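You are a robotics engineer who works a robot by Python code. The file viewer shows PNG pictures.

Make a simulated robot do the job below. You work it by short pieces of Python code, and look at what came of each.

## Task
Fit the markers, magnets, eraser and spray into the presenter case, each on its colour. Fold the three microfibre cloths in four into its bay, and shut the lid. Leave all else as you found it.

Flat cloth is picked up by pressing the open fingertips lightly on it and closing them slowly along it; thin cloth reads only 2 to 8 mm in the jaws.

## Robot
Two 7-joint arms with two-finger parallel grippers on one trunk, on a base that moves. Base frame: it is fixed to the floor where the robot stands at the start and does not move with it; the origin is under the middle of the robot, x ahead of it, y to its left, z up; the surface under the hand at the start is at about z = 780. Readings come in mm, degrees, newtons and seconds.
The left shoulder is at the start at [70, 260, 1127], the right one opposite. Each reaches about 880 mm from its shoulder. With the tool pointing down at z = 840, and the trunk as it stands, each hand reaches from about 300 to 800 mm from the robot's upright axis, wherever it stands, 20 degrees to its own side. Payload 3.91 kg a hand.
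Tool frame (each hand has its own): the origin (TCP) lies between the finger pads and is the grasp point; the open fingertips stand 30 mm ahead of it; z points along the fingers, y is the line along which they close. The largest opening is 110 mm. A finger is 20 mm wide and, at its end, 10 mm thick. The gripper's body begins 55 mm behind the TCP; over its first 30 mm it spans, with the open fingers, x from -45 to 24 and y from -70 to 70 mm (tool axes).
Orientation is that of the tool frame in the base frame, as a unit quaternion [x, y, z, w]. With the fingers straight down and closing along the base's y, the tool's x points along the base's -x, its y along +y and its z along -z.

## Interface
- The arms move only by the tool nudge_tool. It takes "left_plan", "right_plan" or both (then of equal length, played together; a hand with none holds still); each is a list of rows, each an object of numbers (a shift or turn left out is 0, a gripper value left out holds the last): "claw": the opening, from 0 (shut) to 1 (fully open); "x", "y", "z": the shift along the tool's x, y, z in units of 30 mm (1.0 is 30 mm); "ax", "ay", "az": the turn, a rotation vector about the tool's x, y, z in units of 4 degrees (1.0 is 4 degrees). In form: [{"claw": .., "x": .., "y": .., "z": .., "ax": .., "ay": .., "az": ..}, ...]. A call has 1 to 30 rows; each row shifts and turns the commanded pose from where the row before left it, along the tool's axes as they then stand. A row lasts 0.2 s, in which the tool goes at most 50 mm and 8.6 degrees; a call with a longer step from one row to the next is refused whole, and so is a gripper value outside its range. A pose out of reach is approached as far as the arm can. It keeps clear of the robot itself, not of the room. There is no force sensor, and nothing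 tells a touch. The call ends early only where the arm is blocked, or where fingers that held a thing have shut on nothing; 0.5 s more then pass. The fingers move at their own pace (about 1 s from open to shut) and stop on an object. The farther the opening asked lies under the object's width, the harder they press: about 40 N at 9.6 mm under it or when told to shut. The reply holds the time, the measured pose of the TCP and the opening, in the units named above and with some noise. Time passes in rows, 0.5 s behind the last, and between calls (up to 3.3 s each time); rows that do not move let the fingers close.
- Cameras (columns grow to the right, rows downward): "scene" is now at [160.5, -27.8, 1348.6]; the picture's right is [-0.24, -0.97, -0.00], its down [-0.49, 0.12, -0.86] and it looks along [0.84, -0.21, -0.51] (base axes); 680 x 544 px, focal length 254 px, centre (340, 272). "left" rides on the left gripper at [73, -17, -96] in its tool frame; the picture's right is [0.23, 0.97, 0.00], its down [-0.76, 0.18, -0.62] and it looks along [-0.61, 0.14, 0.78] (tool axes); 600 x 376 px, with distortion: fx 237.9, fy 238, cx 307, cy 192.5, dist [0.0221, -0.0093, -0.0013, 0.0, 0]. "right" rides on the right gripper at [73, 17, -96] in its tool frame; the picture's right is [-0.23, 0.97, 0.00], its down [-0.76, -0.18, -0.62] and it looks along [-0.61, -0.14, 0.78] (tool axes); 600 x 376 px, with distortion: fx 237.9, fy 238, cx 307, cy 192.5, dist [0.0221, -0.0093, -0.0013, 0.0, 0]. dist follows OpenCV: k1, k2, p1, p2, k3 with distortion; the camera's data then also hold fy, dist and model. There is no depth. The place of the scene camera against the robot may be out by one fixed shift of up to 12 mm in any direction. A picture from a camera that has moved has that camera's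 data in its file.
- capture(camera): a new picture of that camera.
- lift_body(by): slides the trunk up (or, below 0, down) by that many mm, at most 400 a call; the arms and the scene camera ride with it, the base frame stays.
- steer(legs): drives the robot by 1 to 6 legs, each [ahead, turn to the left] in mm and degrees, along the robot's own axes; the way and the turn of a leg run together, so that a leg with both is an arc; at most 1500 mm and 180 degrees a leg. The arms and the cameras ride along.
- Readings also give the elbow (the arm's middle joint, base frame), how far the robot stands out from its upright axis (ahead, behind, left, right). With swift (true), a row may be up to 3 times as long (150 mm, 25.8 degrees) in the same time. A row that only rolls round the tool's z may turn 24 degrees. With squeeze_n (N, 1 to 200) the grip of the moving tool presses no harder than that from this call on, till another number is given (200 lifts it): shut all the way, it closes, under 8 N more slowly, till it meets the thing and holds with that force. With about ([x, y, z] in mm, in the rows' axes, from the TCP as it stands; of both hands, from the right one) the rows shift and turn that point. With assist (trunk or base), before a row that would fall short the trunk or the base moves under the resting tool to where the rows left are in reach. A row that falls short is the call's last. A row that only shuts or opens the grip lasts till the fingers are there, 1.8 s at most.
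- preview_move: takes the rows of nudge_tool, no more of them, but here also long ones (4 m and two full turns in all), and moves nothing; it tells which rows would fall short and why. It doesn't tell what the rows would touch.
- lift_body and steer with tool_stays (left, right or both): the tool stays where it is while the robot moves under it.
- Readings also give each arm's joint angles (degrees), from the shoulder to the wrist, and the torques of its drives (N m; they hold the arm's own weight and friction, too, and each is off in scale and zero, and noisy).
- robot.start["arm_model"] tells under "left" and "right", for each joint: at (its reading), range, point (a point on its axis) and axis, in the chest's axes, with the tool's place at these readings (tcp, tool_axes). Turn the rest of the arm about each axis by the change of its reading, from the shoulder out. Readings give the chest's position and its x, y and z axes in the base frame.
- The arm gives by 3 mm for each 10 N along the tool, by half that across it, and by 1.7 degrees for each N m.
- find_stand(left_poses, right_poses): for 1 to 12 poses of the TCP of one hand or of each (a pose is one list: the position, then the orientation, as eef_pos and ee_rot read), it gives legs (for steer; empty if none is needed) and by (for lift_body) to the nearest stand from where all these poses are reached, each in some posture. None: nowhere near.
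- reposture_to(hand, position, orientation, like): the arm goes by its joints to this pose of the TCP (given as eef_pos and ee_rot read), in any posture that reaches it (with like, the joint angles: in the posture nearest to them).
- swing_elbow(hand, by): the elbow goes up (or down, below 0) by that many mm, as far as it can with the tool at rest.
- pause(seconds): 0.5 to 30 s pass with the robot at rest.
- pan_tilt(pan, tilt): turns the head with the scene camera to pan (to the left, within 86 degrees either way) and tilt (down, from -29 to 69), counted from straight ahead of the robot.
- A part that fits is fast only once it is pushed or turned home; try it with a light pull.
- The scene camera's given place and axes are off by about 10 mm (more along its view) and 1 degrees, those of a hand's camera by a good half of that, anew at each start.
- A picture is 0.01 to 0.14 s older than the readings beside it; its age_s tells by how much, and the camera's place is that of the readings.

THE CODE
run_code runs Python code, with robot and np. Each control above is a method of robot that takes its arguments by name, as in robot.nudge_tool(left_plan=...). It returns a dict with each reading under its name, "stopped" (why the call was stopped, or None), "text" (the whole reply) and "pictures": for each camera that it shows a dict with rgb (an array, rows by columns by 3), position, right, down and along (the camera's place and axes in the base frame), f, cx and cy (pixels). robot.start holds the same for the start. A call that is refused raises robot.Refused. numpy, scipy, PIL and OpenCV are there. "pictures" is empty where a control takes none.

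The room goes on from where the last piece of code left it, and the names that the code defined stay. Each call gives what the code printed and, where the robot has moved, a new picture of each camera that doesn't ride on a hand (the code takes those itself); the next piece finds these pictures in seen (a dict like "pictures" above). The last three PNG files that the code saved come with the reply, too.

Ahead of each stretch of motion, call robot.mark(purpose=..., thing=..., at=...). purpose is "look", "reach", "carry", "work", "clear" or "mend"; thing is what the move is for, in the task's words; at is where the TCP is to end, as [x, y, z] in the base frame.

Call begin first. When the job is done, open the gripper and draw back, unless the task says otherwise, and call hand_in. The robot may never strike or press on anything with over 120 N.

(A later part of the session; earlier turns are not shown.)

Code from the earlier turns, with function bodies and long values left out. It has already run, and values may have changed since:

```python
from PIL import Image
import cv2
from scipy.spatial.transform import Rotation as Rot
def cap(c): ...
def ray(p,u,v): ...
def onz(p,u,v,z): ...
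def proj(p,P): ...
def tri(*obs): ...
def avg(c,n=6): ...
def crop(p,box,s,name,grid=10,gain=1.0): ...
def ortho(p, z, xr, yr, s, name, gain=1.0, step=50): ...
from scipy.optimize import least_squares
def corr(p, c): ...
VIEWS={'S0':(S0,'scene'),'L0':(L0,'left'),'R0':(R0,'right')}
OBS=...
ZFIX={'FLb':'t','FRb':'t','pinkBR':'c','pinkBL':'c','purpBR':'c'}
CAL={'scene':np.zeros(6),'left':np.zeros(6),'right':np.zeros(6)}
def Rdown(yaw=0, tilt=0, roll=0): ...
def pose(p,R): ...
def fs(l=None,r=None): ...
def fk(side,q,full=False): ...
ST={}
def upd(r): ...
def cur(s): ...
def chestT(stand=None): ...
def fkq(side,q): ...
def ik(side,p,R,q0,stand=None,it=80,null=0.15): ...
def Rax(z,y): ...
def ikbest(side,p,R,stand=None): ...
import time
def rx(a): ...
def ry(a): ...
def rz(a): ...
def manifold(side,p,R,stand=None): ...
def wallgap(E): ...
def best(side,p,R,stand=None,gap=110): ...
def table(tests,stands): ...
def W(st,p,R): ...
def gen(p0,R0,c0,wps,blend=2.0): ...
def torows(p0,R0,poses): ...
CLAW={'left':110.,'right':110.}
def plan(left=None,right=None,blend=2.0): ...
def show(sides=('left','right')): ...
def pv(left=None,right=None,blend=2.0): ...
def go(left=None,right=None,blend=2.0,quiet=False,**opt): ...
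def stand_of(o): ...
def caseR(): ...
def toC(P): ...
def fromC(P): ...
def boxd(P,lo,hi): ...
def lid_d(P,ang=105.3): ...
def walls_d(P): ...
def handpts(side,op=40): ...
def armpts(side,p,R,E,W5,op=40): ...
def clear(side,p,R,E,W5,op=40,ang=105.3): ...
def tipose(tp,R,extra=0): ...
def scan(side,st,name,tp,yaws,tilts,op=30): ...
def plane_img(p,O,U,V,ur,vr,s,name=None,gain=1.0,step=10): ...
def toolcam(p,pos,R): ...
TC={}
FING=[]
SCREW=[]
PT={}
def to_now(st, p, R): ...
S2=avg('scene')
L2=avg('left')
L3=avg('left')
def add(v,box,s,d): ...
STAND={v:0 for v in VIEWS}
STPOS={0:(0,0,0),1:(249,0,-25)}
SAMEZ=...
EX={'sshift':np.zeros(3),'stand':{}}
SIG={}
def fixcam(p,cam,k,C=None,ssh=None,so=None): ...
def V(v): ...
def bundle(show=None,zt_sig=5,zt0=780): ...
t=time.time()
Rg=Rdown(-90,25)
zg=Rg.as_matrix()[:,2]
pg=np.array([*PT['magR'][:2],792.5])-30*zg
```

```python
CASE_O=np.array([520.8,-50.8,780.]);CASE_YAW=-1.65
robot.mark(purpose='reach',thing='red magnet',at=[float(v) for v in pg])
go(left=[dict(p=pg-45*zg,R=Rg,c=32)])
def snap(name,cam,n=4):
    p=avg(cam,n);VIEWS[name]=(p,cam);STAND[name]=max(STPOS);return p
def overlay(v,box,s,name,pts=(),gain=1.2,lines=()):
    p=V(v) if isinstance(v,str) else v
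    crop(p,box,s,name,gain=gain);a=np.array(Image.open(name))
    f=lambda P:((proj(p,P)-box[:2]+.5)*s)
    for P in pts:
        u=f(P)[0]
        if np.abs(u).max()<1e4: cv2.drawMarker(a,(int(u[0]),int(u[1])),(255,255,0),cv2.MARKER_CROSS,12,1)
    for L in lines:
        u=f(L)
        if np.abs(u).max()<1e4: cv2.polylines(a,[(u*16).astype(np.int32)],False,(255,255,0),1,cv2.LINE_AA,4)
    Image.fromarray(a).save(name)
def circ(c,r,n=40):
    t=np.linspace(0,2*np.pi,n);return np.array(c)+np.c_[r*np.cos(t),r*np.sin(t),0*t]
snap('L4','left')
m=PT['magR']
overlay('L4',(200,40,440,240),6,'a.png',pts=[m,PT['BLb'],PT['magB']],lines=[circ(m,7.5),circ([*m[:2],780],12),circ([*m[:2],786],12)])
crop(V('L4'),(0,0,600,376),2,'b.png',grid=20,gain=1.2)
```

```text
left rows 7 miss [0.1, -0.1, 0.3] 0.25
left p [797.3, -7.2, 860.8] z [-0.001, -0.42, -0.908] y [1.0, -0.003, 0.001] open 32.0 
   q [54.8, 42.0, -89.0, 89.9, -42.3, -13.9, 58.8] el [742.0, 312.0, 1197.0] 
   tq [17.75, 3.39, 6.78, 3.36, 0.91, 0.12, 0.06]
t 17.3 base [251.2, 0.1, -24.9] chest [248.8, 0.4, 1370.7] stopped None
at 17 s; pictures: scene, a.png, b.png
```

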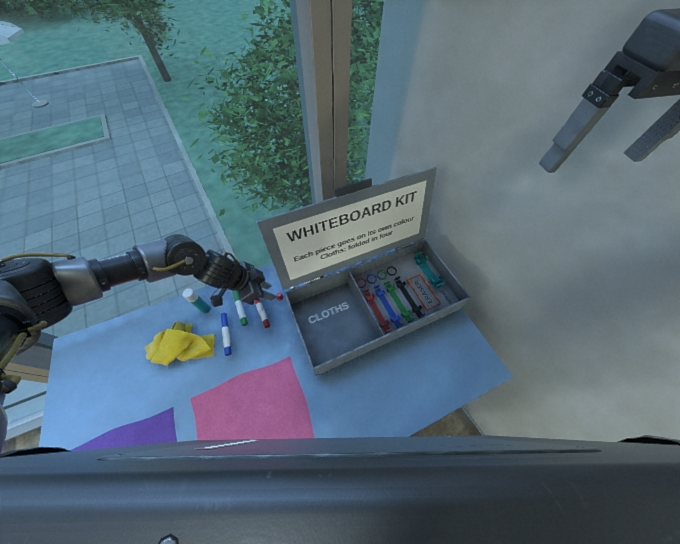

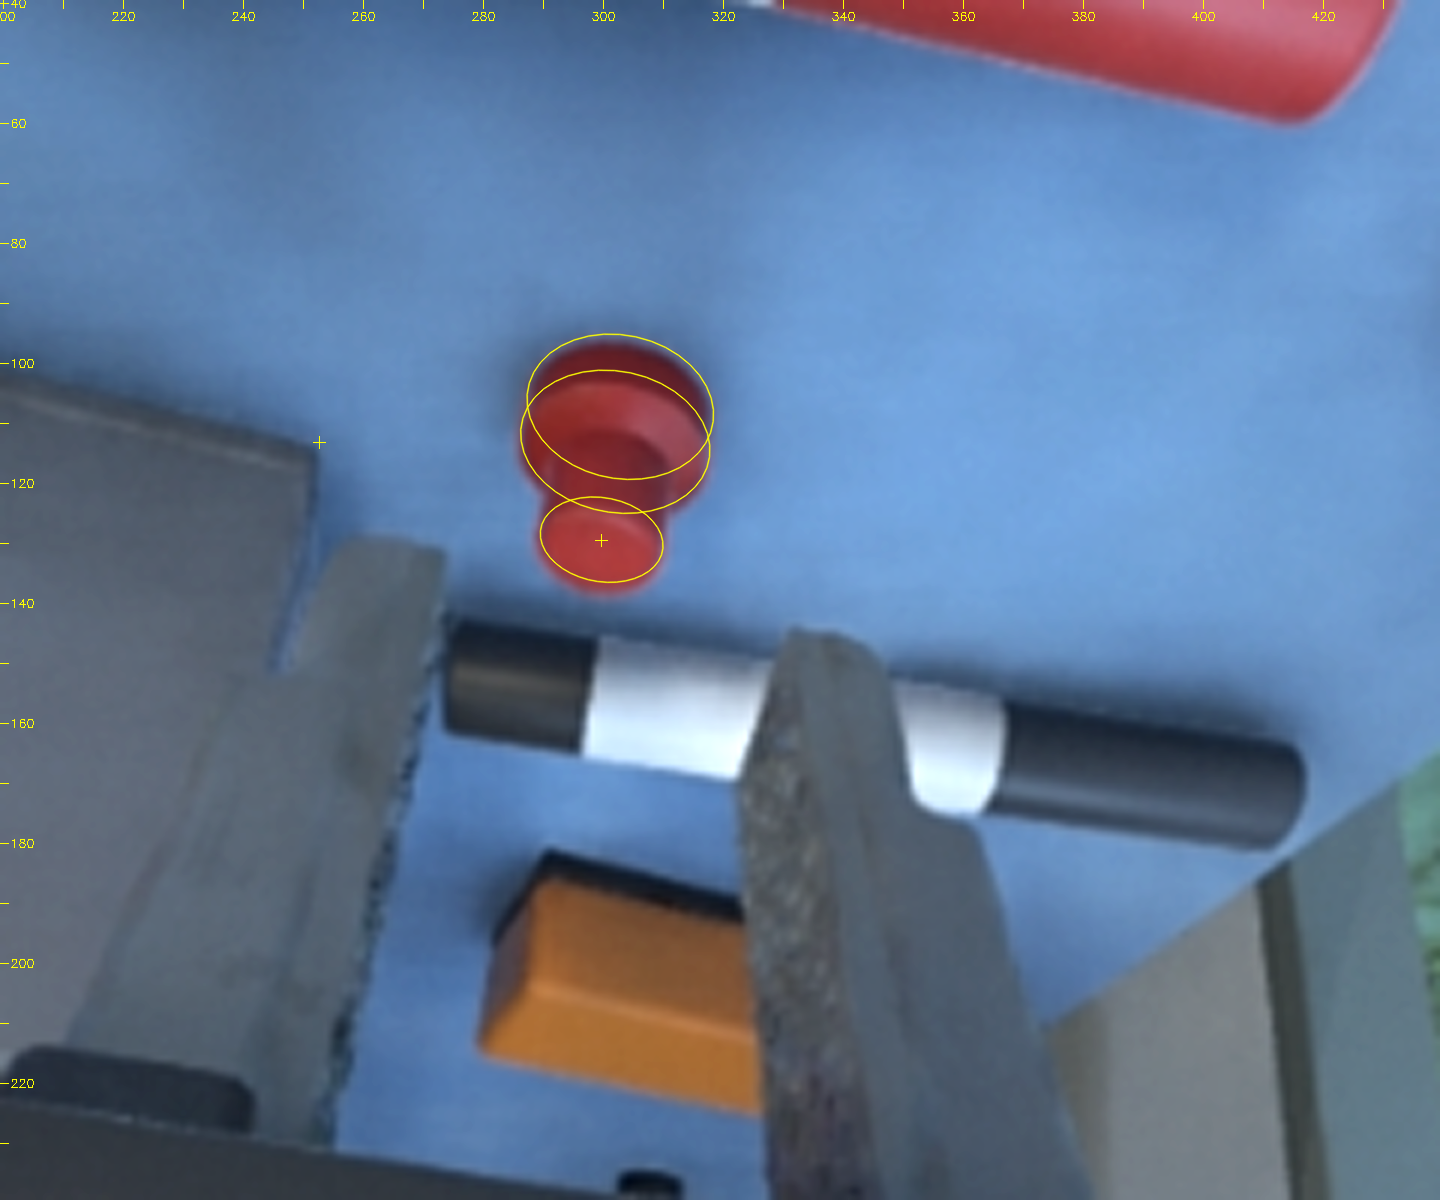

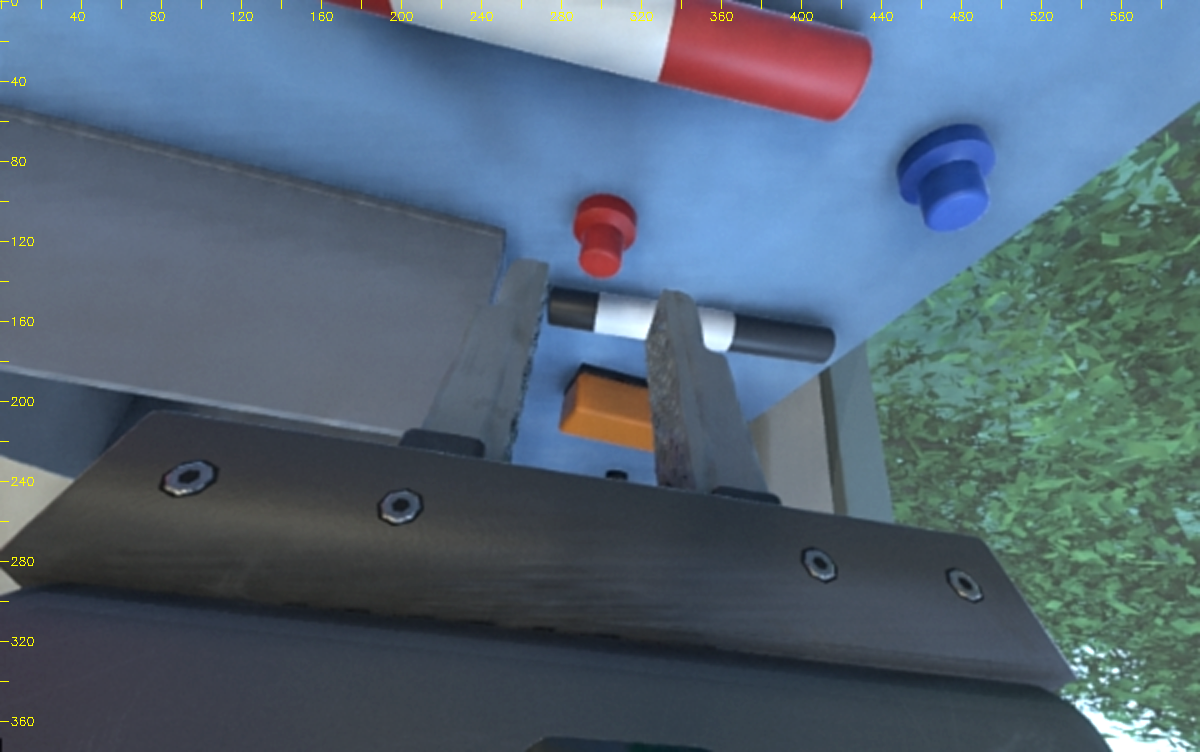

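```python
add('L4',(200,40),6,dict(magR=(600,546),BLb=(317,452),eraA=(548,848),eraB=(536,983),eraC=(476,1050)));add('L4',(0,0),2,dict(magB=(955,208)))
add('L3',(240,0),6,dict(eraA=(310,960),eraB=(299,1031),eraC=(256,1091)))
bundle(show=['magR','magB','ringR','ringB','eraA','eraB','eraC'])
def tipgrasp(c,R,z,fwd=3.5):
    zz=R.as_matrix()[:,2];h=np.array([zz[0],zz[1],0]);h/=max(np.linalg.norm(h),1e-6)
    return np.array([c[0],c[1],z])+fwd*h-30*zz
pg=tipgrasp(PT['magR'],Rg,792.3)
Rp=Rdown(-3,25);zp=Rp.as_matrix()[:,2]
pp=tipgrasp(PT['ringR'],Rp,792.3+38)
carry=[dict(p=pg+[0,8,45],v=30),dict(p=(700,-5,945),R=Rdown(-70,25)),dict(p=(665,-150,945),R=Rdown(-30,25)),dict(p=pp+[-14,0,85],R=Rp),dict(p=pp+[-6,0,32],v=30)]
pv(left=[dict(p=pg,v=22),dict(n=3)]+carry)
def checkpath(side,poses,op=30,ang=105.3):
    q=np.array(ST[side+'_joint angles'])
    for i,(p,R,c) in enumerate(poses):
        Q,E,W5,mg=manifold(side,p,R)
        if not len(Q): print(i,'none');continue
        k=np.argmin(np.linalg.norm(Q-q,axis=1)-0.5*np.minimum(mg,20));q=Q[k]
        print(i,p.round().tolist(),q.round().astype(int).tolist(),'mg',round(mg[k]),'el',E[k].round().tolist(),'wall',round(wallgap(E[k])),'clr',np.round(clear(side,p,R,E[k],W5[k],op,ang)).tolist())
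def handpts(side,op=40):
    g=[(x,y,z,0) for x in(-45,-10,24) for y in(-68,-34,0,34,68) for z in(-55,-80,-105)]
    g+=[(x,s*(op/2+t),z,0) for x in(-10,10) for s in(-1,1) for t,z in((0,30),(9.5,30),(9.5,10),(14.5,0),(14.5,-15),(14.5,-30),(18,-42))]
    sy=17 if side=='right' else -17
    g+=[(0,0,-130,42),(0,0,-165,45),(0,0,-190,48),(85,sy,-112,24),(100,sy*1.3,-135,24)]
    return np.array(g,float)
def walls_d(P):
    C=toC(P); return np.min([boxd(C,*b) for b in [([0,-500,0],[4,0,90]),([234,-500,0],[238,0,90]),([0,-4,0],[238,0,90]),([0,-500,0],[238,-496,90]),([0,-213,0],[238,-209.5,84])]],0)
def lid_d(P,ang=105.3):
    C=toC(P)-[241,0,93]; a=np.radians(ang); u=np.array([-np.cos(a),0,np.sin(a)]); n=np.array([np.sin(a),0,np.cos(a)])
    L=np.c_[C@u,C[:,1],C@n]
    return np.minimum(boxd(L,[0,-500,0],[243,0,6]),boxd(L,[240,-299,0],[266,-199,8]))
print({n:toC(PT[n]).round(1).tolist() for n in('labBL','labTL','lidTR','tabL','tabR','DBt','ringR','ringB','ringG','ringK','BLt','FRt')})
checkpath('left',plan(left=[dict(p=pg,v=22)]+carry+[dict(p=pp,v=20)])[1]['left'],op=20)
```

```text
{'scene': [-0.29, -8.8, -2.57, -0.58, 0.8, 0.51], 'left': [4.25, 2.85, 1.29, -0.65, 0.33, -0.33], 'right': [0.63, -7.12, -2.16, -0.47, -0.52, -0.09]} zt 780.1 screw [ 23.  -64.3  46.4  25.5   9.7  55.9  29.7] ssh [ 3.6  3.8 -4.9] {0: [0.12, -1.03, -0.02]}
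fing rms 0.45 view rms {'S0': 0.39, 'L0': 0.46, 'R0': 0.38, 'S1': 0.36, 'S2': 0.46, 'L2': 0.21, 'S3': 0.4, 'L3': 0.41, 'R3': 0.47, 'L4': 0.19}
magR [797.2, -38.9, 802.0] {}
magB [892.2, 15.9, 801.8] {'S3': [-0.9, 0.2]}
ringR [712.8, -295.3, 821.9] {}
ringB [710.8, -334.2, 821.9] {}
eraA [806.0, -156.1, 780.1] {}
eraB [807.0, -155.2, 810.0] {}
eraC [800.0, -190.5, 812.5] {}
rows 22
left hand would fall short: row 15, 16, 17, 18, 19 (row 15: joint 5, 7 at its end (1 is at the shoulder); short by 10.0 mm and 3.0 degrees; another posture of the arm reaches the last pose; with assist the robot looks for a place from which the rows are in reach)
{'labBL': [250.1, -28.5, 124.6], 'labTL': [297.7, -28.0, 298.3], 'lidTR': [306.3, -498.3, 326.3], 'tabL': [312.8, -199.4, 347.1], 'tabR': [313.4, -298.4, 347.3], 'DBt': [228.6, -211.0, 80.7], 'ringR': [199.0, -238.8, 41.9], 'ringB': [198.1, -277.8, 41.9], 'ringG': [198.3, -315.9, 41.9], 'ringK': [197.9, -353.4, 41.9], 'BLt': [237.0, -1.8, 90.1], 'FRt': [0.6, -497.8, 90.3]}
0 [797.0, -10.0, 856.0] [54, 41, -88, 89, -42, -14, 58] mg 42 el [740.0, 310.0, 1192.0] wall 954 clr [33.0, 32.0]
1 [797.0, -17.0, 842.0] [53, 39, -89, 86, -41, -13, 57] mg 43 el [740.0, 299.0, 1185.0] wall 943 clr [25.0, 27.0]
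2 [797.0, -25.0, 832.0] [54, 38, -91, 84, -39, -13, 57] mg 45 el [741.0, 288.0, 1182.0] wall 932 clr [16.0, 22.0]
3 [796.0, -25.0, 843.0] [55, 38, -92, 86, -39, -13, 59] mg 45 el [745.0, 290.0, 1190.0] wall 935 clr [18.0, 21.0]
4 [784.0, -20.0, 871.0] [56, 41, -91, 94, -42, -18, 65] mg 42 el [745.0, 308.0, 1200.0] wall 952 clr [20.0, 16.0]
5 [756.0, -15.0, 898.0] [55, 44, -88, 105, -45, -26, 76] mg 39 el [741.0, 326.0, 1204.0] wall 971 clr [23.0, 19.0]
6 [724.0, -10.0, 925.0] [59, 45, -93, 116, -46, -34, 91] mg 28 el [748.0, 329.0, 1220.0] wall 973 clr [38.0, 38.0]
7 [702.0, -18.0, 941.0] [59, 43, -92, 122, -54, -42, 107] mg 22 el [752.0, 312.0, 1216.0] wall 955 clr [52.0, 48.0]
8 [691.0, -41.0, 945.0] [63, 36, -96, 122, -59, -48, 125] mg 22 el [765.0, 266.0, 1218.0] wall 908 clr [54.0, 44.0]
9 [685.0, -68.0, 945.0] [68, 27, -104, 120, -63, -50, 144] mg 21 el [776.0, 204.0, 1235.0] wall 845 clr [52.0, 44.0]
10 [678.0, -96.0, 945.0] [71, 19, -106, 117, -71, -51, 163] mg 9 el [773.0, 147.0, 1240.0] wall 788 clr [59.0, 50.0]
11 [671.0, -124.0, 945.0] [4, -5, -19, 114, -49, -98, 53] mg 17 el [456.0, 142.0, 998.0] wall 816 clr [70.0, 67.0]
12 [669.0, -155.0, 945.0] [11, -2, -31, 109, -44, -100, 69] mg 15 el [500.0, 138.0, 1005.0] wall 808 clr [73.0, 75.0]
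13 [672.0, -193.0, 944.0] [19, -3, -40, 101, -39, -101, 81] mg 14 el [536.0, 113.0, 1021.0] wall 778 clr [69.0, 72.0]
14 [679.0, -234.0, 944.0] [26, -6, -46, 90, -35, -101, 91] mg 14 el [562.0, 75.0, 1044.0] wall 738 clr [63.0, 49.0]
15 [686.0, -271.0, 941.0] [32, -10, -51, 79, -29, -99, 97] mg 13 el [577.0, 38.0, 1069.0] wall 699 clr [56.0, 45.0]
16 [692.0, -292.0, 926.0] [36, -12, -54, 70, -26, -95, 101] mg 11 el [584.0, 17.0, 1085.0] wall 677 clr [47.0, 30.0]
17 [696.0, -295.0, 900.0] [37, -12, -58, 64, -25, -89, 103] mg 11 el [588.0, 13.0, 1090.0] wall 674 clr [37.0, 8.0]
18 [700.0, -295.0, 877.0] [38, -12, -60, 59, -23, -84, 103] mg 11 el [590.0, 11.0, 1093.0] wall 672 clr [38.0, 6.0]
19 [703.0, -295.0, 862.0] [38, -13, -62, 56, -21, -81, 103] mg 10 el [590.0, 9.0, 1094.0] wall 669 clr [41.0, 1.0]
20 [704.0, -295.0, 857.0] [38, -13, -63, 55, -21, -80, 103] mg 10 el [590.0, 8.0, 1095.0] wall 668 clr [43.0, 1.0]
at 17 s; pictures: scene
```

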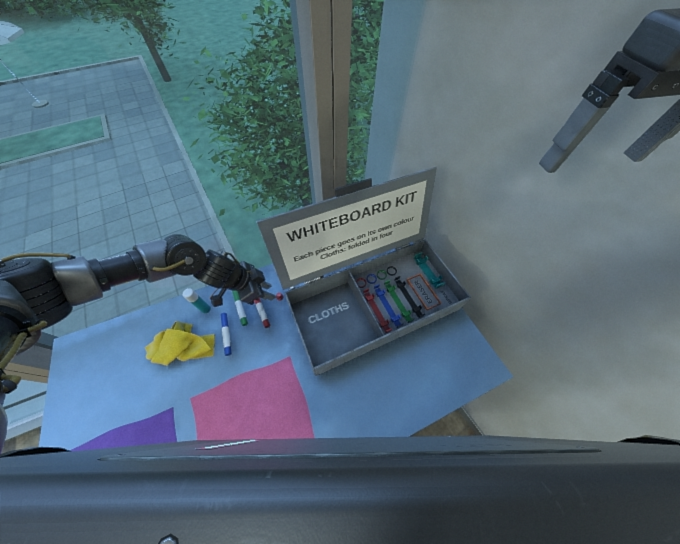

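```python
def pvs(left=None,right=None,blend=2.0):
    kw,G=plan(left,right,blend)
    try: t=robot.preview_move(**kw)['text']
    except Exception as e: t='ERR '+str(e)
    return str(len(next(iter(kw.values()))))+' '+t.replace(' (1 is at the shoulder)','').replace('; with assist the robot looks for a place from which the rows are in reach','')[:230]
for ya,yb,yc in[(-90,-80,-40),(-90,-60,-20),(-85,-70,-3),(-90,-90,-60),(-80,-50,-25)]:
  for yf in(-3,-10):
    Rp=Rdown(yf,25);pp=tipgrasp(PT['ringR'],Rp,792.3+38)
    carry=[dict(p=pg+[0,8,45],v=30),dict(p=(700,-5,935),R=Rdown(ya,25)),dict(p=(665,-170,935),R=Rdown(yb,25)),dict(p=(680,-290,930),R=Rdown(yc,25)),dict(p=pp+[-8,0,50],R=Rp),dict(p=pp,v=30)]
    print(ya,yb,yc,yf,pvs(left=[dict(p=pg,v=22)]+carry))
Q,E,W5,mg=manifold('left',pp,Rp);o=np.argsort(Q[:,2])
for k in o[::6]: print(Q[k].round().tolist(),E[k].round().tolist(),round(mg[k]))
```

```text
-90 -80 -40 -3 24 every row is in reach
-90 -80 -40 -10 23 every row is in reach
-90 -60 -20 -3 22 every row is in reach
-90 -60 -20 -10 21 every row is in reach
-85 -70 -3 -3 24 left hand would fall short: row 19, 20 (row 19: joint 5, 7 at its end; short by 11.0 mm and 7.0 degrees; another posture of the arm reaches the last pose)
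-85 -70 -3 -10 24 left hand would fall short: row 19 (row 19: joint 5, 7 at its end; short by 13.0 mm and 8.0 degrees; another posture of the arm reaches the last pose)
-90 -90 -60 -3 26 every row is in reach
-90 -90 -60 -10 25 every row is in reach
-80 -50 -25 -3 20 every row is in reach
-80 -50 -25 -10 20 every row is in reach
[64.0, -20.0, -111.0, 45.0, -61.0, -34.0, 171.0] [631.0, -65.0, 1209.0] 1
[61.0, -18.0, -102.0, 45.0, -61.0, -42.0, 163.0] [633.0, -53.0, 1194.0] 5
[57.0, -16.0, -93.0, 45.0, -60.0, -50.0, 156.0] [634.0, -41.0, 1178.0] 7
[54.0, -15.0, -84.0, 47.0, -58.0, -58.0, 147.0] [632.0, -29.0, 1161.0] 8
[50.0, -14.0, -78.0, 48.0, -54.0, -64.0, 139.0] [628.0, -18.0, 1145.0] 9
[47.0, -12.0, -71.0, 51.0, -48.0, -69.0, 129.0] [621.0, -6.0, 1128.0] 11
[43.0, -12.0, -67.0, 54.0, -41.0, -74.0, 119.0] [613.0, 5.0, 1113.0] 11
[40.0, -11.0, -65.0, 56.0, -33.0, -76.0, 109.0] [604.0, 13.0, 1101.0] 12
[38.0, -11.0, -63.0, 58.0, -23.0, -78.0, 99.0] [595.0, 19.0, 1091.0] 12
[36.0, -11.0, -62.0, 59.0, -12.0, -80.0, 87.0] [584.0, 23.0, 1081.0] 12
[34.0, -12.0, -62.0, 60.0, 1.0, -80.0, 75.0] [573.0, 24.0, 1075.0] 11
[32.0, -13.0, -61.0, 59.0, 13.0, -79.0, 63.0] [560.0, 20.0, 1071.0] 10
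[30.0, -15.0, -60.0, 58.0, 24.0, -78.0, 51.0] [547.0, 13.0, 1069.0] 8
[29.0, -17.0, -58.0, 56.0, 34.0, -76.0, 41.0] [534.0, 5.0, 1070.0] 6
[28.0, -20.0, -55.0, 53.0, 42.0, -73.0, 31.0] [521.0, -6.0, 1073.0] 3
[27.0, -23.0, -51.0, 51.0, 49.0, -69.0, 21.0] [506.0, -19.0, 1078.0] 0
at 17 s; pictures: scene
```

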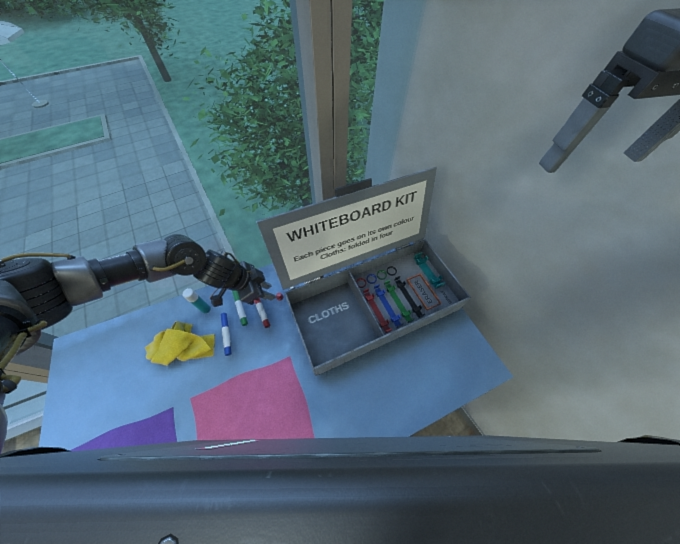

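```python
def grip(side,mm,**opt):
    sides=[side] if isinstance(side,str) else side
    r=upd(robot.nudge_tool(**{s+'_plan':[dict(claw=mm/110)] for s in sides},**opt))
    for s in sides: CLAW[s]=mm
    print('grip',{s:ST[s+'_opening'] for s in sides},r['stopped']);return r
Rp=Rdown(-3,25);pp=tipgrasp(PT['ringR'],Rp,792.3+38)
robot.mark(purpose='reach',thing='red magnet',at=[float(v) for v in pg])
go(left=[dict(p=pg,R=Rg,v=24)])
grip('left',0,squeeze_n=25)
snap('L5','left');crop(V('L5'),(200,60,420,240),5,'a.png',gain=1.2)
if 10<ST['left_opening']<19:
    robot.mark(purpose='carry',thing='red magnet',at=[float(v) for v in pp])
    go(left=[dict(p=pg+[0,8,45],v=30),dict(p=(700,-5,935),R=Rdown(-85,25)),dict(p=(665,-170,935),R=Rdown(-55,25)),dict(p=(682,-290,930),R=Rdown(-22,25)),dict(p=pp+[-8,0,52],R=Rp),dict(p=pp+[-6,0,32],v=25)])
    snap('L6','left')
    overlay('L6',(160,20,420,240),5,'b.png',lines=[circ(PT[n],15.5) for n in('ringR','ringB','ringG','ringK')],gain=1.5)
    crop(V('L6'),(0,0,600,376),2,'c.png',grid=20,gain=1.3)
```

```text
left rows 4 miss [0.1, -0.3, -0.3] 0.36
left p [797.3, -30.0, 819.2] z [-0.006, -0.425, -0.905] y [1.0, -0.001, -0.006] open 32.0 
   q [51.7, 36.2, -89.5, 80.5, -38.5, -12.1, 54.7] el [735.0, 281.0, 1170.0] 
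   tq [18.55, 3.21, 6.18, 3.31, 0.88, 0.16, -0.01]
t 18.6 base [251.2, 0.1, -24.9] chest [248.9, 0.5, 1370.7] stopped None
grip {'left': 14.3} None
left rows 18 miss [-0.0, -0.6, -0.9] 0.6
left p [697.6, -295.4, 888.6] z [0.429, -0.016, -0.903] y [0.046, 0.999, 0.004] open 14.3 
   q [55.1, -17.6, -79.3, 45.4, -68.0, -62.4, 159.4] el [626.0, -45.0, 1175.0] 
   tq [19.72, -8.65, 4.25, 3.83, 0.41, -0.33, 0.03]
t 23.9 base [251.2, 0.1, -24.9] chest [249.0, 0.1, 1371.6] stopped None
at 24 s; pictures: scene, a.png, b.png, c.png
```

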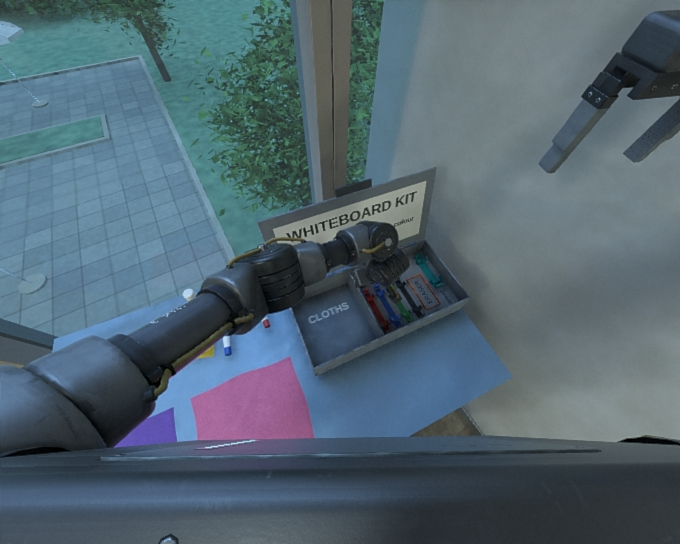

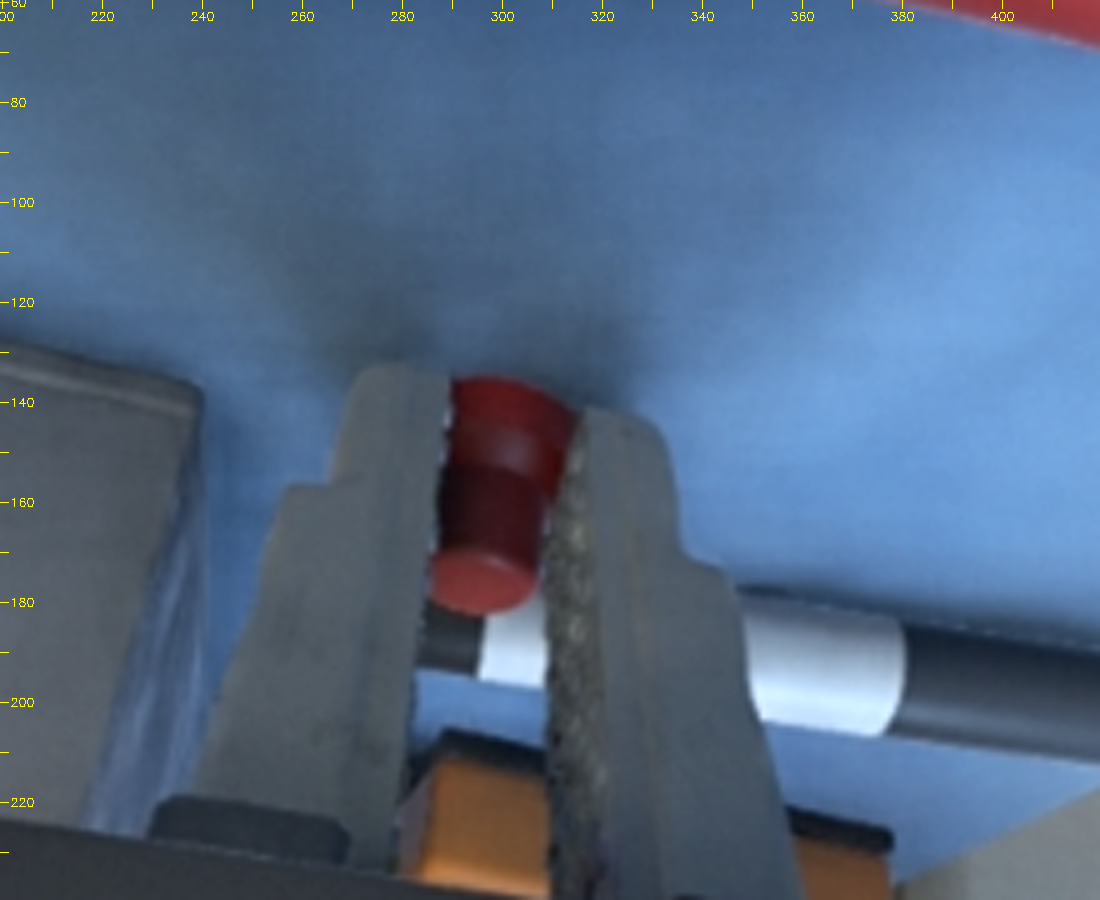

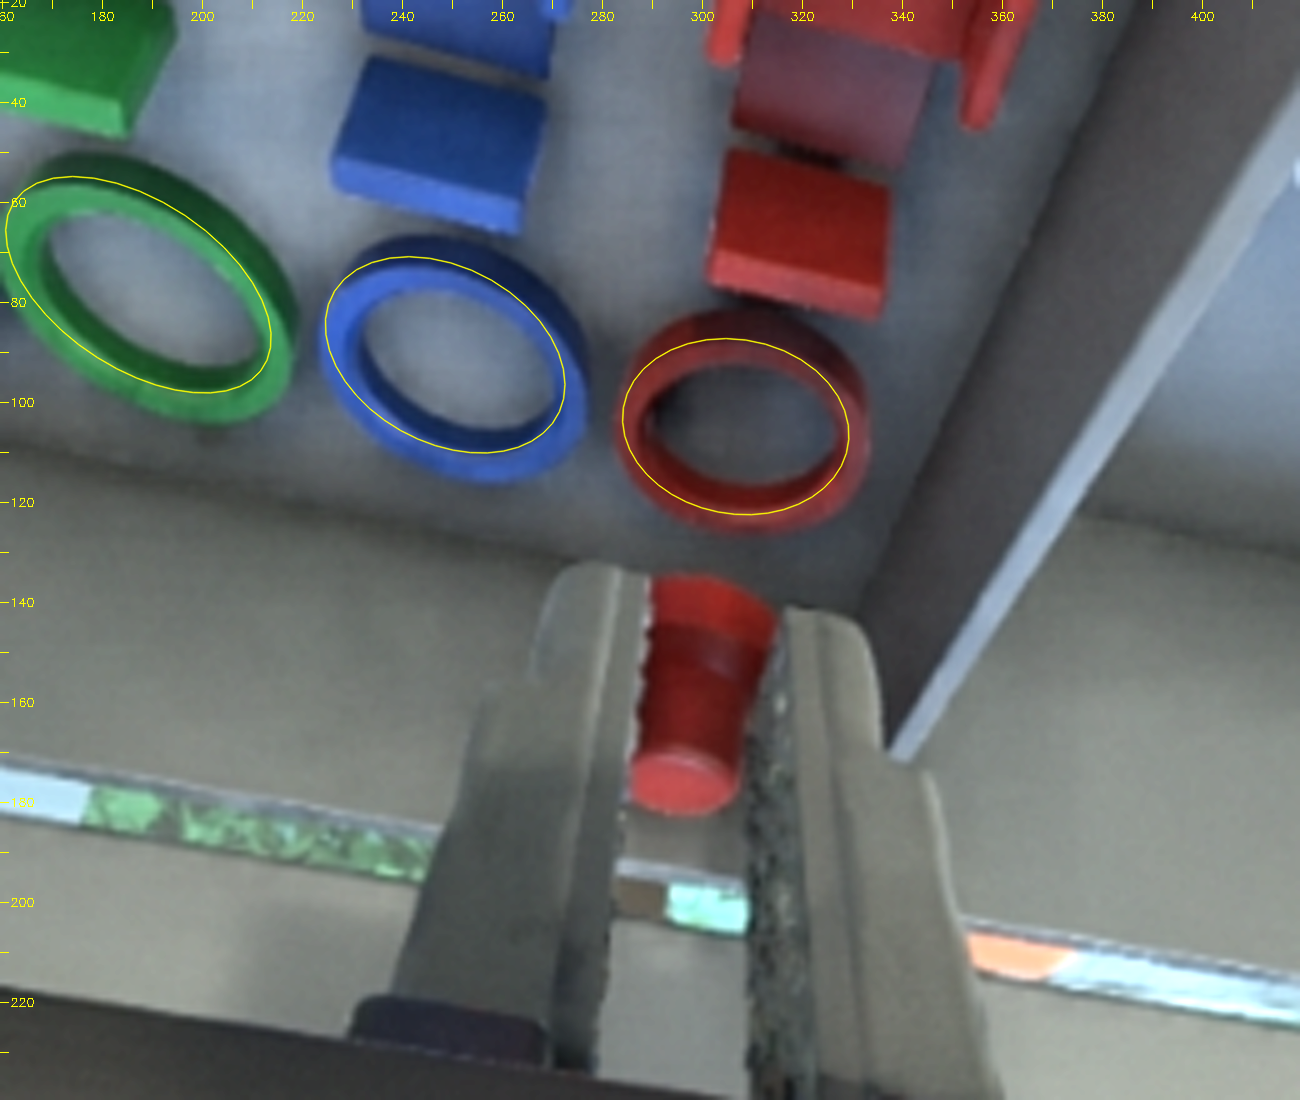

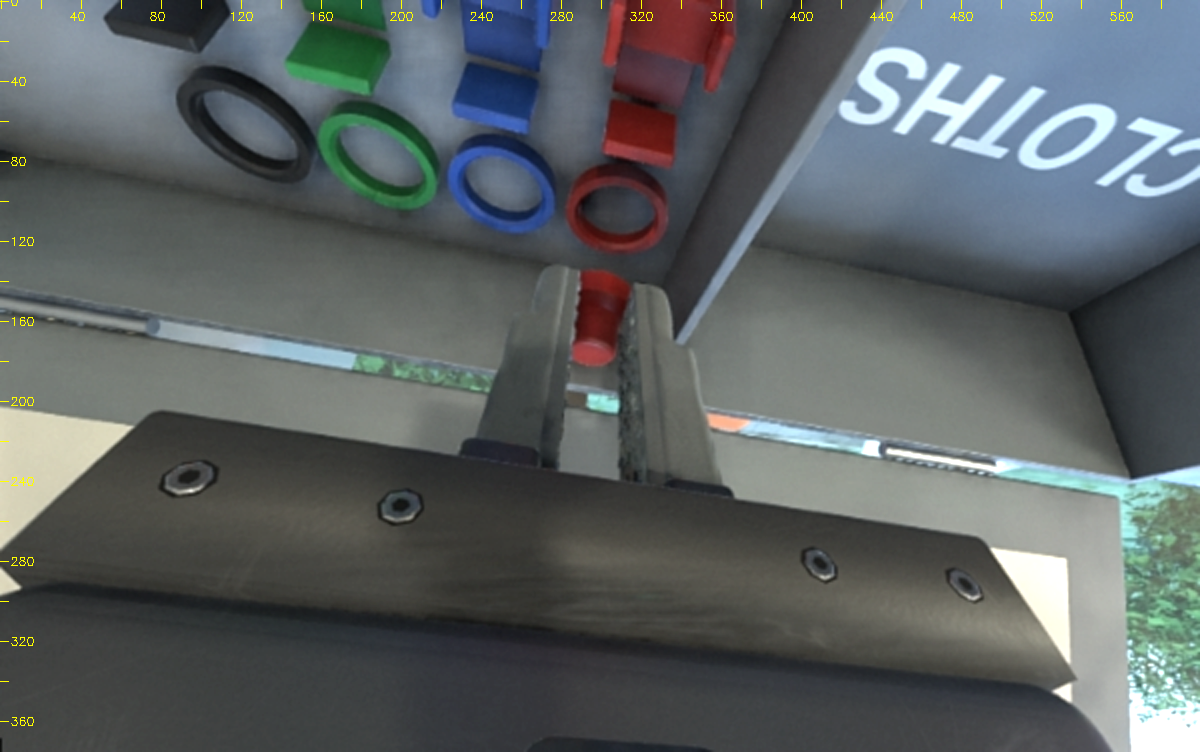

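```python
def px(box,s,X,Y): return (box[0]+X/s-.5,box[1]+Y/s-.5)
def onplane(p,uv,P0,n):
    o,d=ray(p,*uv);return o+d*((np.array(P0)-o)@n)/(d@n)
c=V('L6')
for n,uv in dict(ringR=px((160,20),5,742,436),ringB=px((160,20),5,453,368),ringG=px((160,20),5,150,298),ringK=px((0,0),2,244,127)).items():
    print(n,PT[n].round(1),[onz(c,*uv,z).round(1).tolist() for z in(822,824,826)])
ex=caseR().apply([1,0,0]);ey=caseR().apply([0,1,0])
for uv in[px((160,20),5,0,440),px((160,20),5,540,552)]: print('floor at back wall',onplane(c,uv,fromC([234,0,0]),ex).round(1))
print('bay floor',onplane(c,px((0,0),2,1070,312),fromC([234,0,0]),ex).round(1),toC(onplane(c,px((0,0),2,1070,312),fromC([234,0,0]),ex)).round(1))
print('div top end',toC(onplane(c,px((160,20),5,888,755),fromC([234,0,0]),ex)).round(1),toC(onplane(c,px((160,20),5,908,763),fromC([234,0,0]),ex)).round(1))
# magnet in hand
pG,RG_=np.array([797.3,-30.0,819.2]),Rax([-0.006,-0.425,-0.905],[1.0,-0.001,-0.006])
mh=RG_.inv().apply(PT['magR']-pG);print('in hand',mh.round(1))
p,R=cur('left');print('pred px',proj(c,p+R.apply(mh)),'seen',px((160,20),5,684,783))
```

```text
ringR [ 712.8 -295.3  821.9] [[712.9, -294.3, 822.0], [710.9, -294.4, 824.0], [709.0, -294.6, 826.0]]
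ringB [ 710.8 -334.2  821.9] [[711.4, -333.4, 822.0], [709.4, -332.9, 824.0], [707.5, -332.4, 826.0]]
ringG [ 710.  -372.3  821.9] [[710.2, -371.4, 822.0], [708.3, -370.3, 824.0], [706.4, -369.3, 826.0]]
ringK [ 708.4 -409.8  821.9] [[708.8, -410.9, 822.0], [706.9, -409.1, 824.0], [705.0, -407.4, 826.0]]
floor at back wall [ 744.8 -402.7  820.5]
floor at back wall [ 747.1 -321.6  820.2]
bay floor [754.7 -57.8 785. ] [234.   -0.3   5. ]
div top end [ 234.  -204.7   65.7] [ 234.  -201.4   66.4]
in hand [-0.7 -0.  19.4]
pred px [[299.13290457 162.13041896]] seen (296.3, 176.1)
at 24 s; pictures: none, as the robot has not moved
```

```python
m=PT['magR']
overlay('L5',(220,90,380,220),8,'a.png',pts=[m,PT['BLb'],PT['eraA']],lines=[circ(m,8),circ([*m[:2],780],12),circ([*m[:2],786],12)],gain=1.6)
crop(V('L6'),(260,110,350,200),10,'b.png',gain=1.8)
```

```text
at 24 s; pictures: a.png, b.png
```

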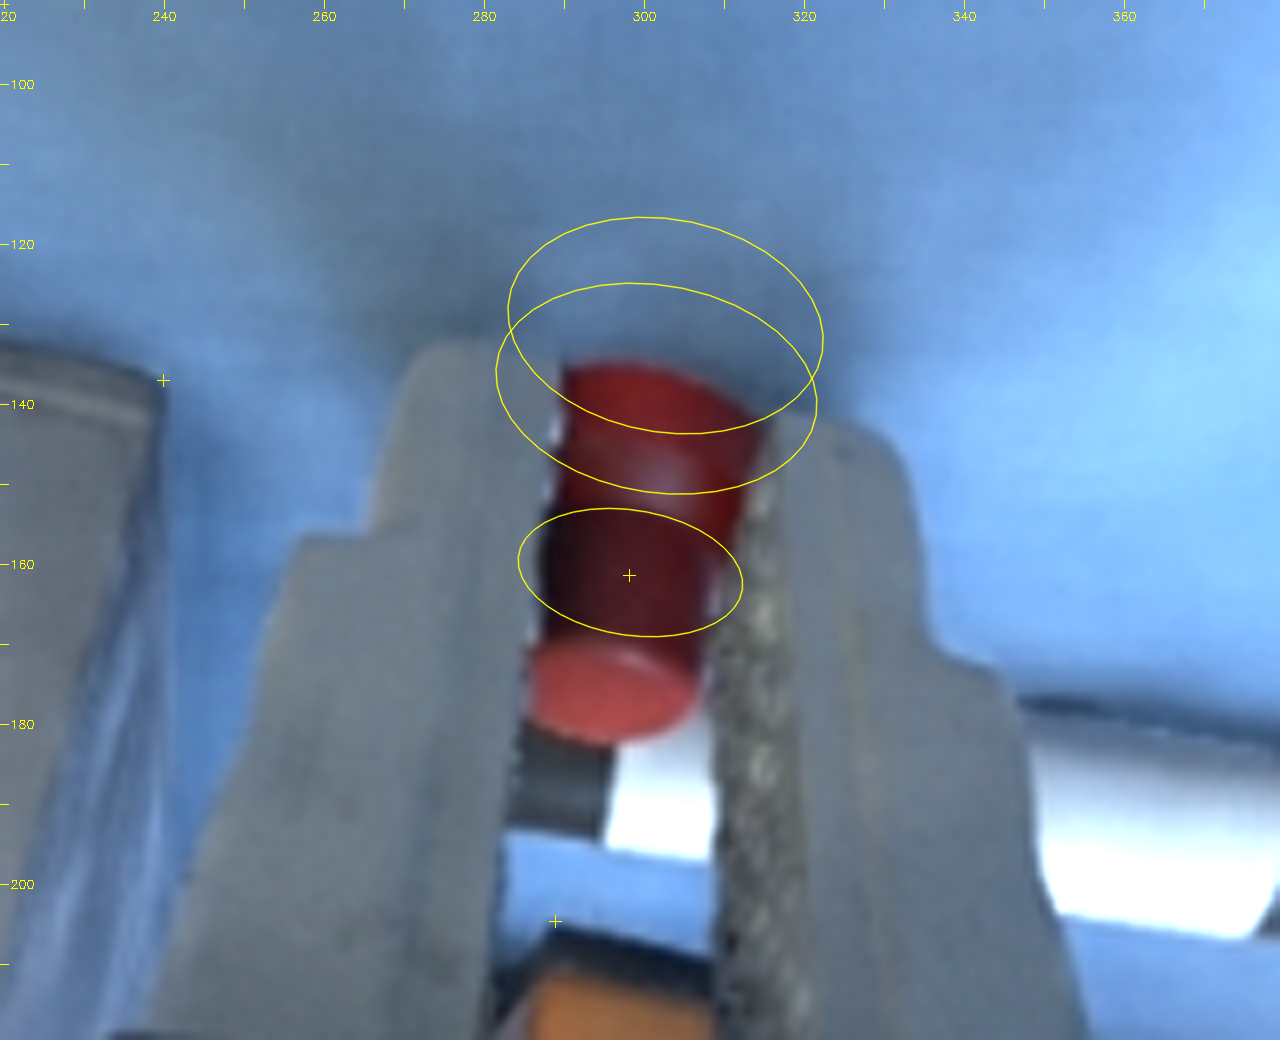

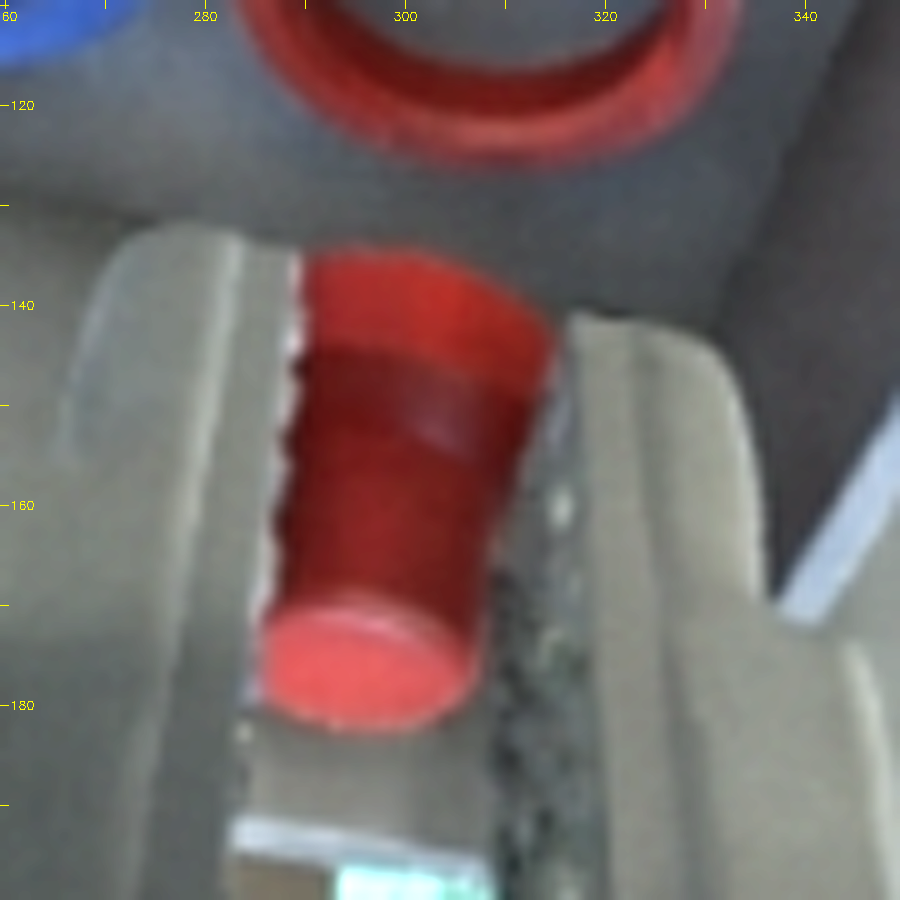

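```python
c5=V('L5')
top=onz(c5,*px((220,90),8,615,692),802);print('top',top.round(1),'near base edge',onz(c5,*px((220,90),8,628,361),780).round(1))
overlay('L5',(260,110,350,200),10,'a.png',pts=[top],lines=[circ(top,7.2),circ([*top[:2],780],12),circ([*top[:2],788],12),circ([*top[:2],788],7.2)],gain=1.8)
m=PT['magR']
overlay('L4',(270,85,335,150),14,'b.png',pts=[m],lines=[circ(m,7.2),circ([*m[:2],780],12),circ([*m[:2],788],12),circ([*m[:2],788],7.2)],gain=1.5)
m=PT['magB']
overlay('L4',(435,50,510,125),12,'c.png',pts=[m],lines=[circ(m,7.2),circ([*m[:2],780],12),circ([*m[:2],788],12),circ([*m[:2],788],7.2)],gain=1.5)
```

```text
top [799.  -55.5 802. ] near base edge [795.1 -43.  780. ]
at 24 s; pictures: a.png, b.png, c.png
```

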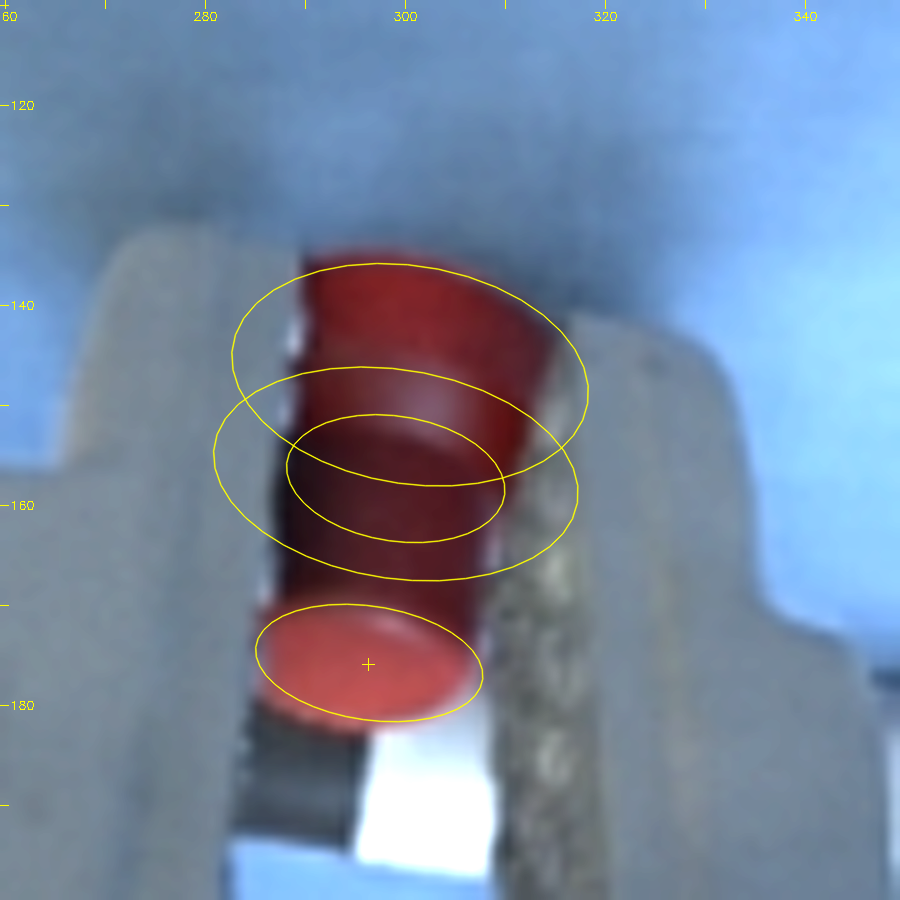

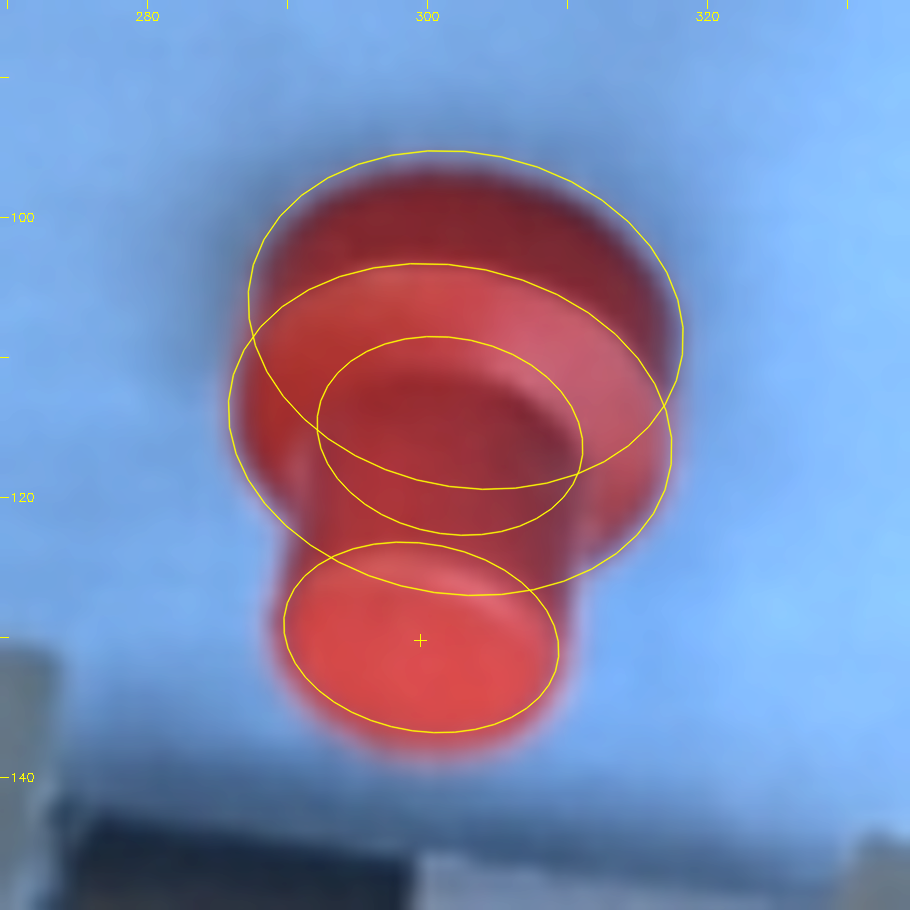

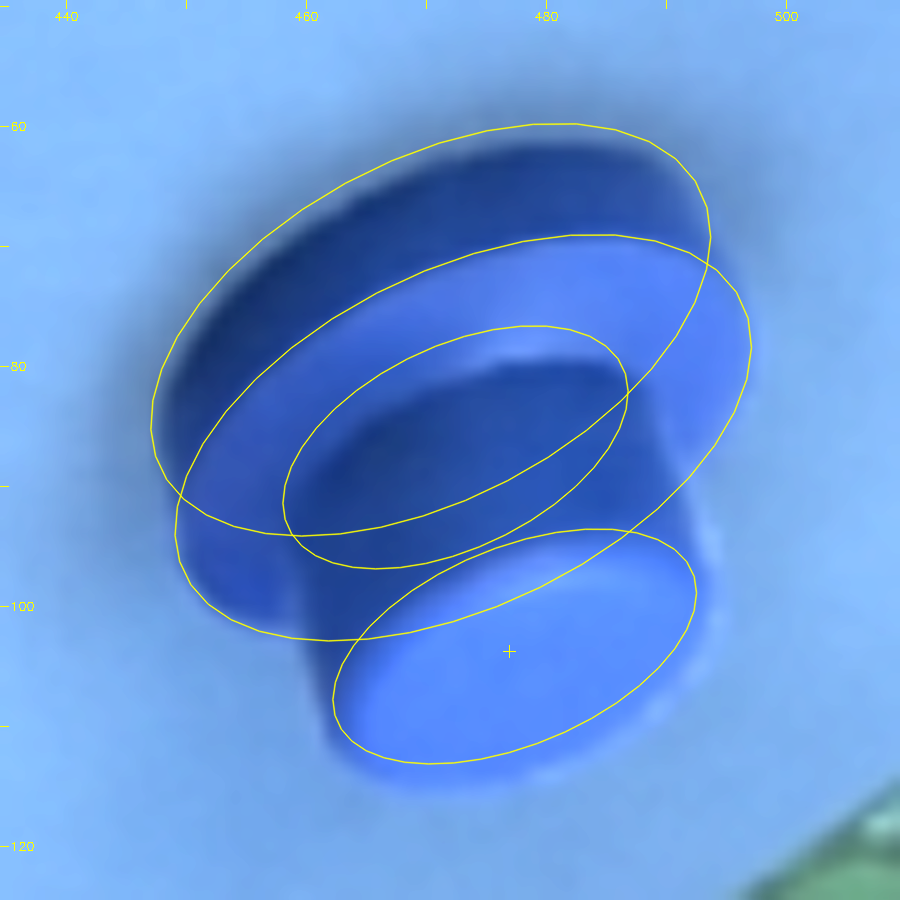

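```python
from scipy.ndimage import map_coordinates
def prof(p,A,B,n=400,wid=2):
    A=np.array(A,float);B=np.array(B,float);t=np.linspace(0,1,n);d=(B-A)/np.linalg.norm(B-A);nn=np.array([-d[1],d[0]])
    o=np.zeros((n,3))
    for w in np.linspace(-wid,wid,5):
        P=A+t[:,None]*(B-A)+w*nn
        o+=np.stack([map_coordinates(p['rgb'][...,k].astype(float),[P[:,1],P[:,0]],order=3) for k in range(3)],1)/5
    return A+t[:,None]*(B-A),o
def edges(p,A,B,thr=.12):
    P,o=prof(p,A,B);g=np.linalg.norm(np.gradient(o,axis=0),axis=1)
    k=[i for i in range(2,len(g)-2) if g[i]>=g[i-1] and g[i]>g[i+1] and g[i]>thr*g.max()]
    return [(round(P[i,1],2),round(g[i],1)) for i in k]
print('L4',edges(V('L4'),(302.3,90),(298.9,145),.05))
print('L5',edges(V('L5'),(300.5,127),(295,188),.05))
print('L6',edges(V('L6'),(300.5,127),(295,188),.05))
def model_edges(c,B,up,shape):
    rb,rk,hb,hk,H=shape;up=up/np.linalg.norm(up);d=np.array(c['position'])-B;d-=up*(d@up);d/=np.linalg.norm(d)
    return proj(c,[B+rb*d,B+rb*d+hb*up,B+rk*d+hk*up,B+rk*d+H*up,B-rk*d+H*up,B+H*up])
print(model_edges(V('L4'),np.array([*PT['magR'][:2],780]),np.array([0,0,1.]),(12,7.8,8,11,22.5)).round(2))
```

```text
L4 [(np.float64(90.69), np.float64(0.9)), (np.float64(93.03), np.float64(1.0)), (np.float64(96.48), np.float64(7.6)), (np.float64(103.37), np.float64(5.3)), (np.float64(104.89), np.float64(0.7)), (np.float64(107.64), np.float64(0.5)), (np.float64(111.09), np.float64(2.6)), (np.float64(112.88), np.float64(0.4)), (np.float64(114.54), np.float64(0.4)), (np.float64(116.47), np.float64(0.5)), (np.float64(124.46), np.float64(2.7)), (np.float64(126.67), np.float64(2.0)), (np.float64(138.11), np.float64(5.2)), (np.float64(142.66), np.float64(1.6))]
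L5 [(np.float64(131.59), np.float64(1.2)), (np.float64(135.26), np.float64(4.5)), (np.float64(139.54), np.float64(0.3)), (np.float64(144.58), np.float64(1.0)), (np.float64(147.18), np.float64(0.5)), (np.float64(152.53), np.float64(3.0)), (np.float64(154.82), np.float64(0.3)), (np.float64(156.96), np.float64(0.2)), (np.float64(158.8), np.float64(0.3)), (np.float64(160.33), np.float64(0.3)), (np.float64(161.86), np.float64(0.3)), (np.float64(166.29), np.float64(0.3)), (np.float64(170.42), np.float64(4.1)), (np.float64(172.41), np.float64(2.2)), (np.float64(174.24), np.float64(0.8)), (np.float64(177.15), np.float64(0.5)), (np.float64(178.83), np.float64(0.4)), (np.float64(181.58), np.float64(2.6)), (np.float64(182.8), np.float64(4.3)), (np.float64(185.4), np.float64(1.6)), (np.float64(187.69), np.float64(2.7))]
L6 [(np.float64(127.46), np.float64(0.6)), (np.float64(134.49), np.float64(3.2)), (np.float64(140.76), np.float64(0.4)), (np.float64(144.58), np.float64(2.0)), (np.float64(149.32), np.float64(0.3)), (np.float64(151.61), np.float64(0.4)), (np.float64(153.45), np.float64(0.7)), (np.float64(154.82), np.float64(0.3)), (np.float64(157.27), np.float64(0.6)), (np.float64(161.4), np.float64(0.3)), (np.float64(166.75), np.float64(0.4)), (np.float64(168.89), np.float64(3.9)), (np.float64(171.03), np.float64(4.5)), (np.float64(172.56), np.float64(3.4)), (np.float64(173.93), np.float64(1.2)), (np.float64(177.91), np.float64(0.3)), (np.float64(182.5), np.float64(4.1)), (np.float64(186.62), np.float64(0.9))]
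[[304.48  95.52]
 [303.34 103.59]
 [302.27 111.14]
 [300.53 123.37]
 [298.49 137.69]
 [299.47 130.82]]
at 24 s; pictures: none, as the robot has not moved
```

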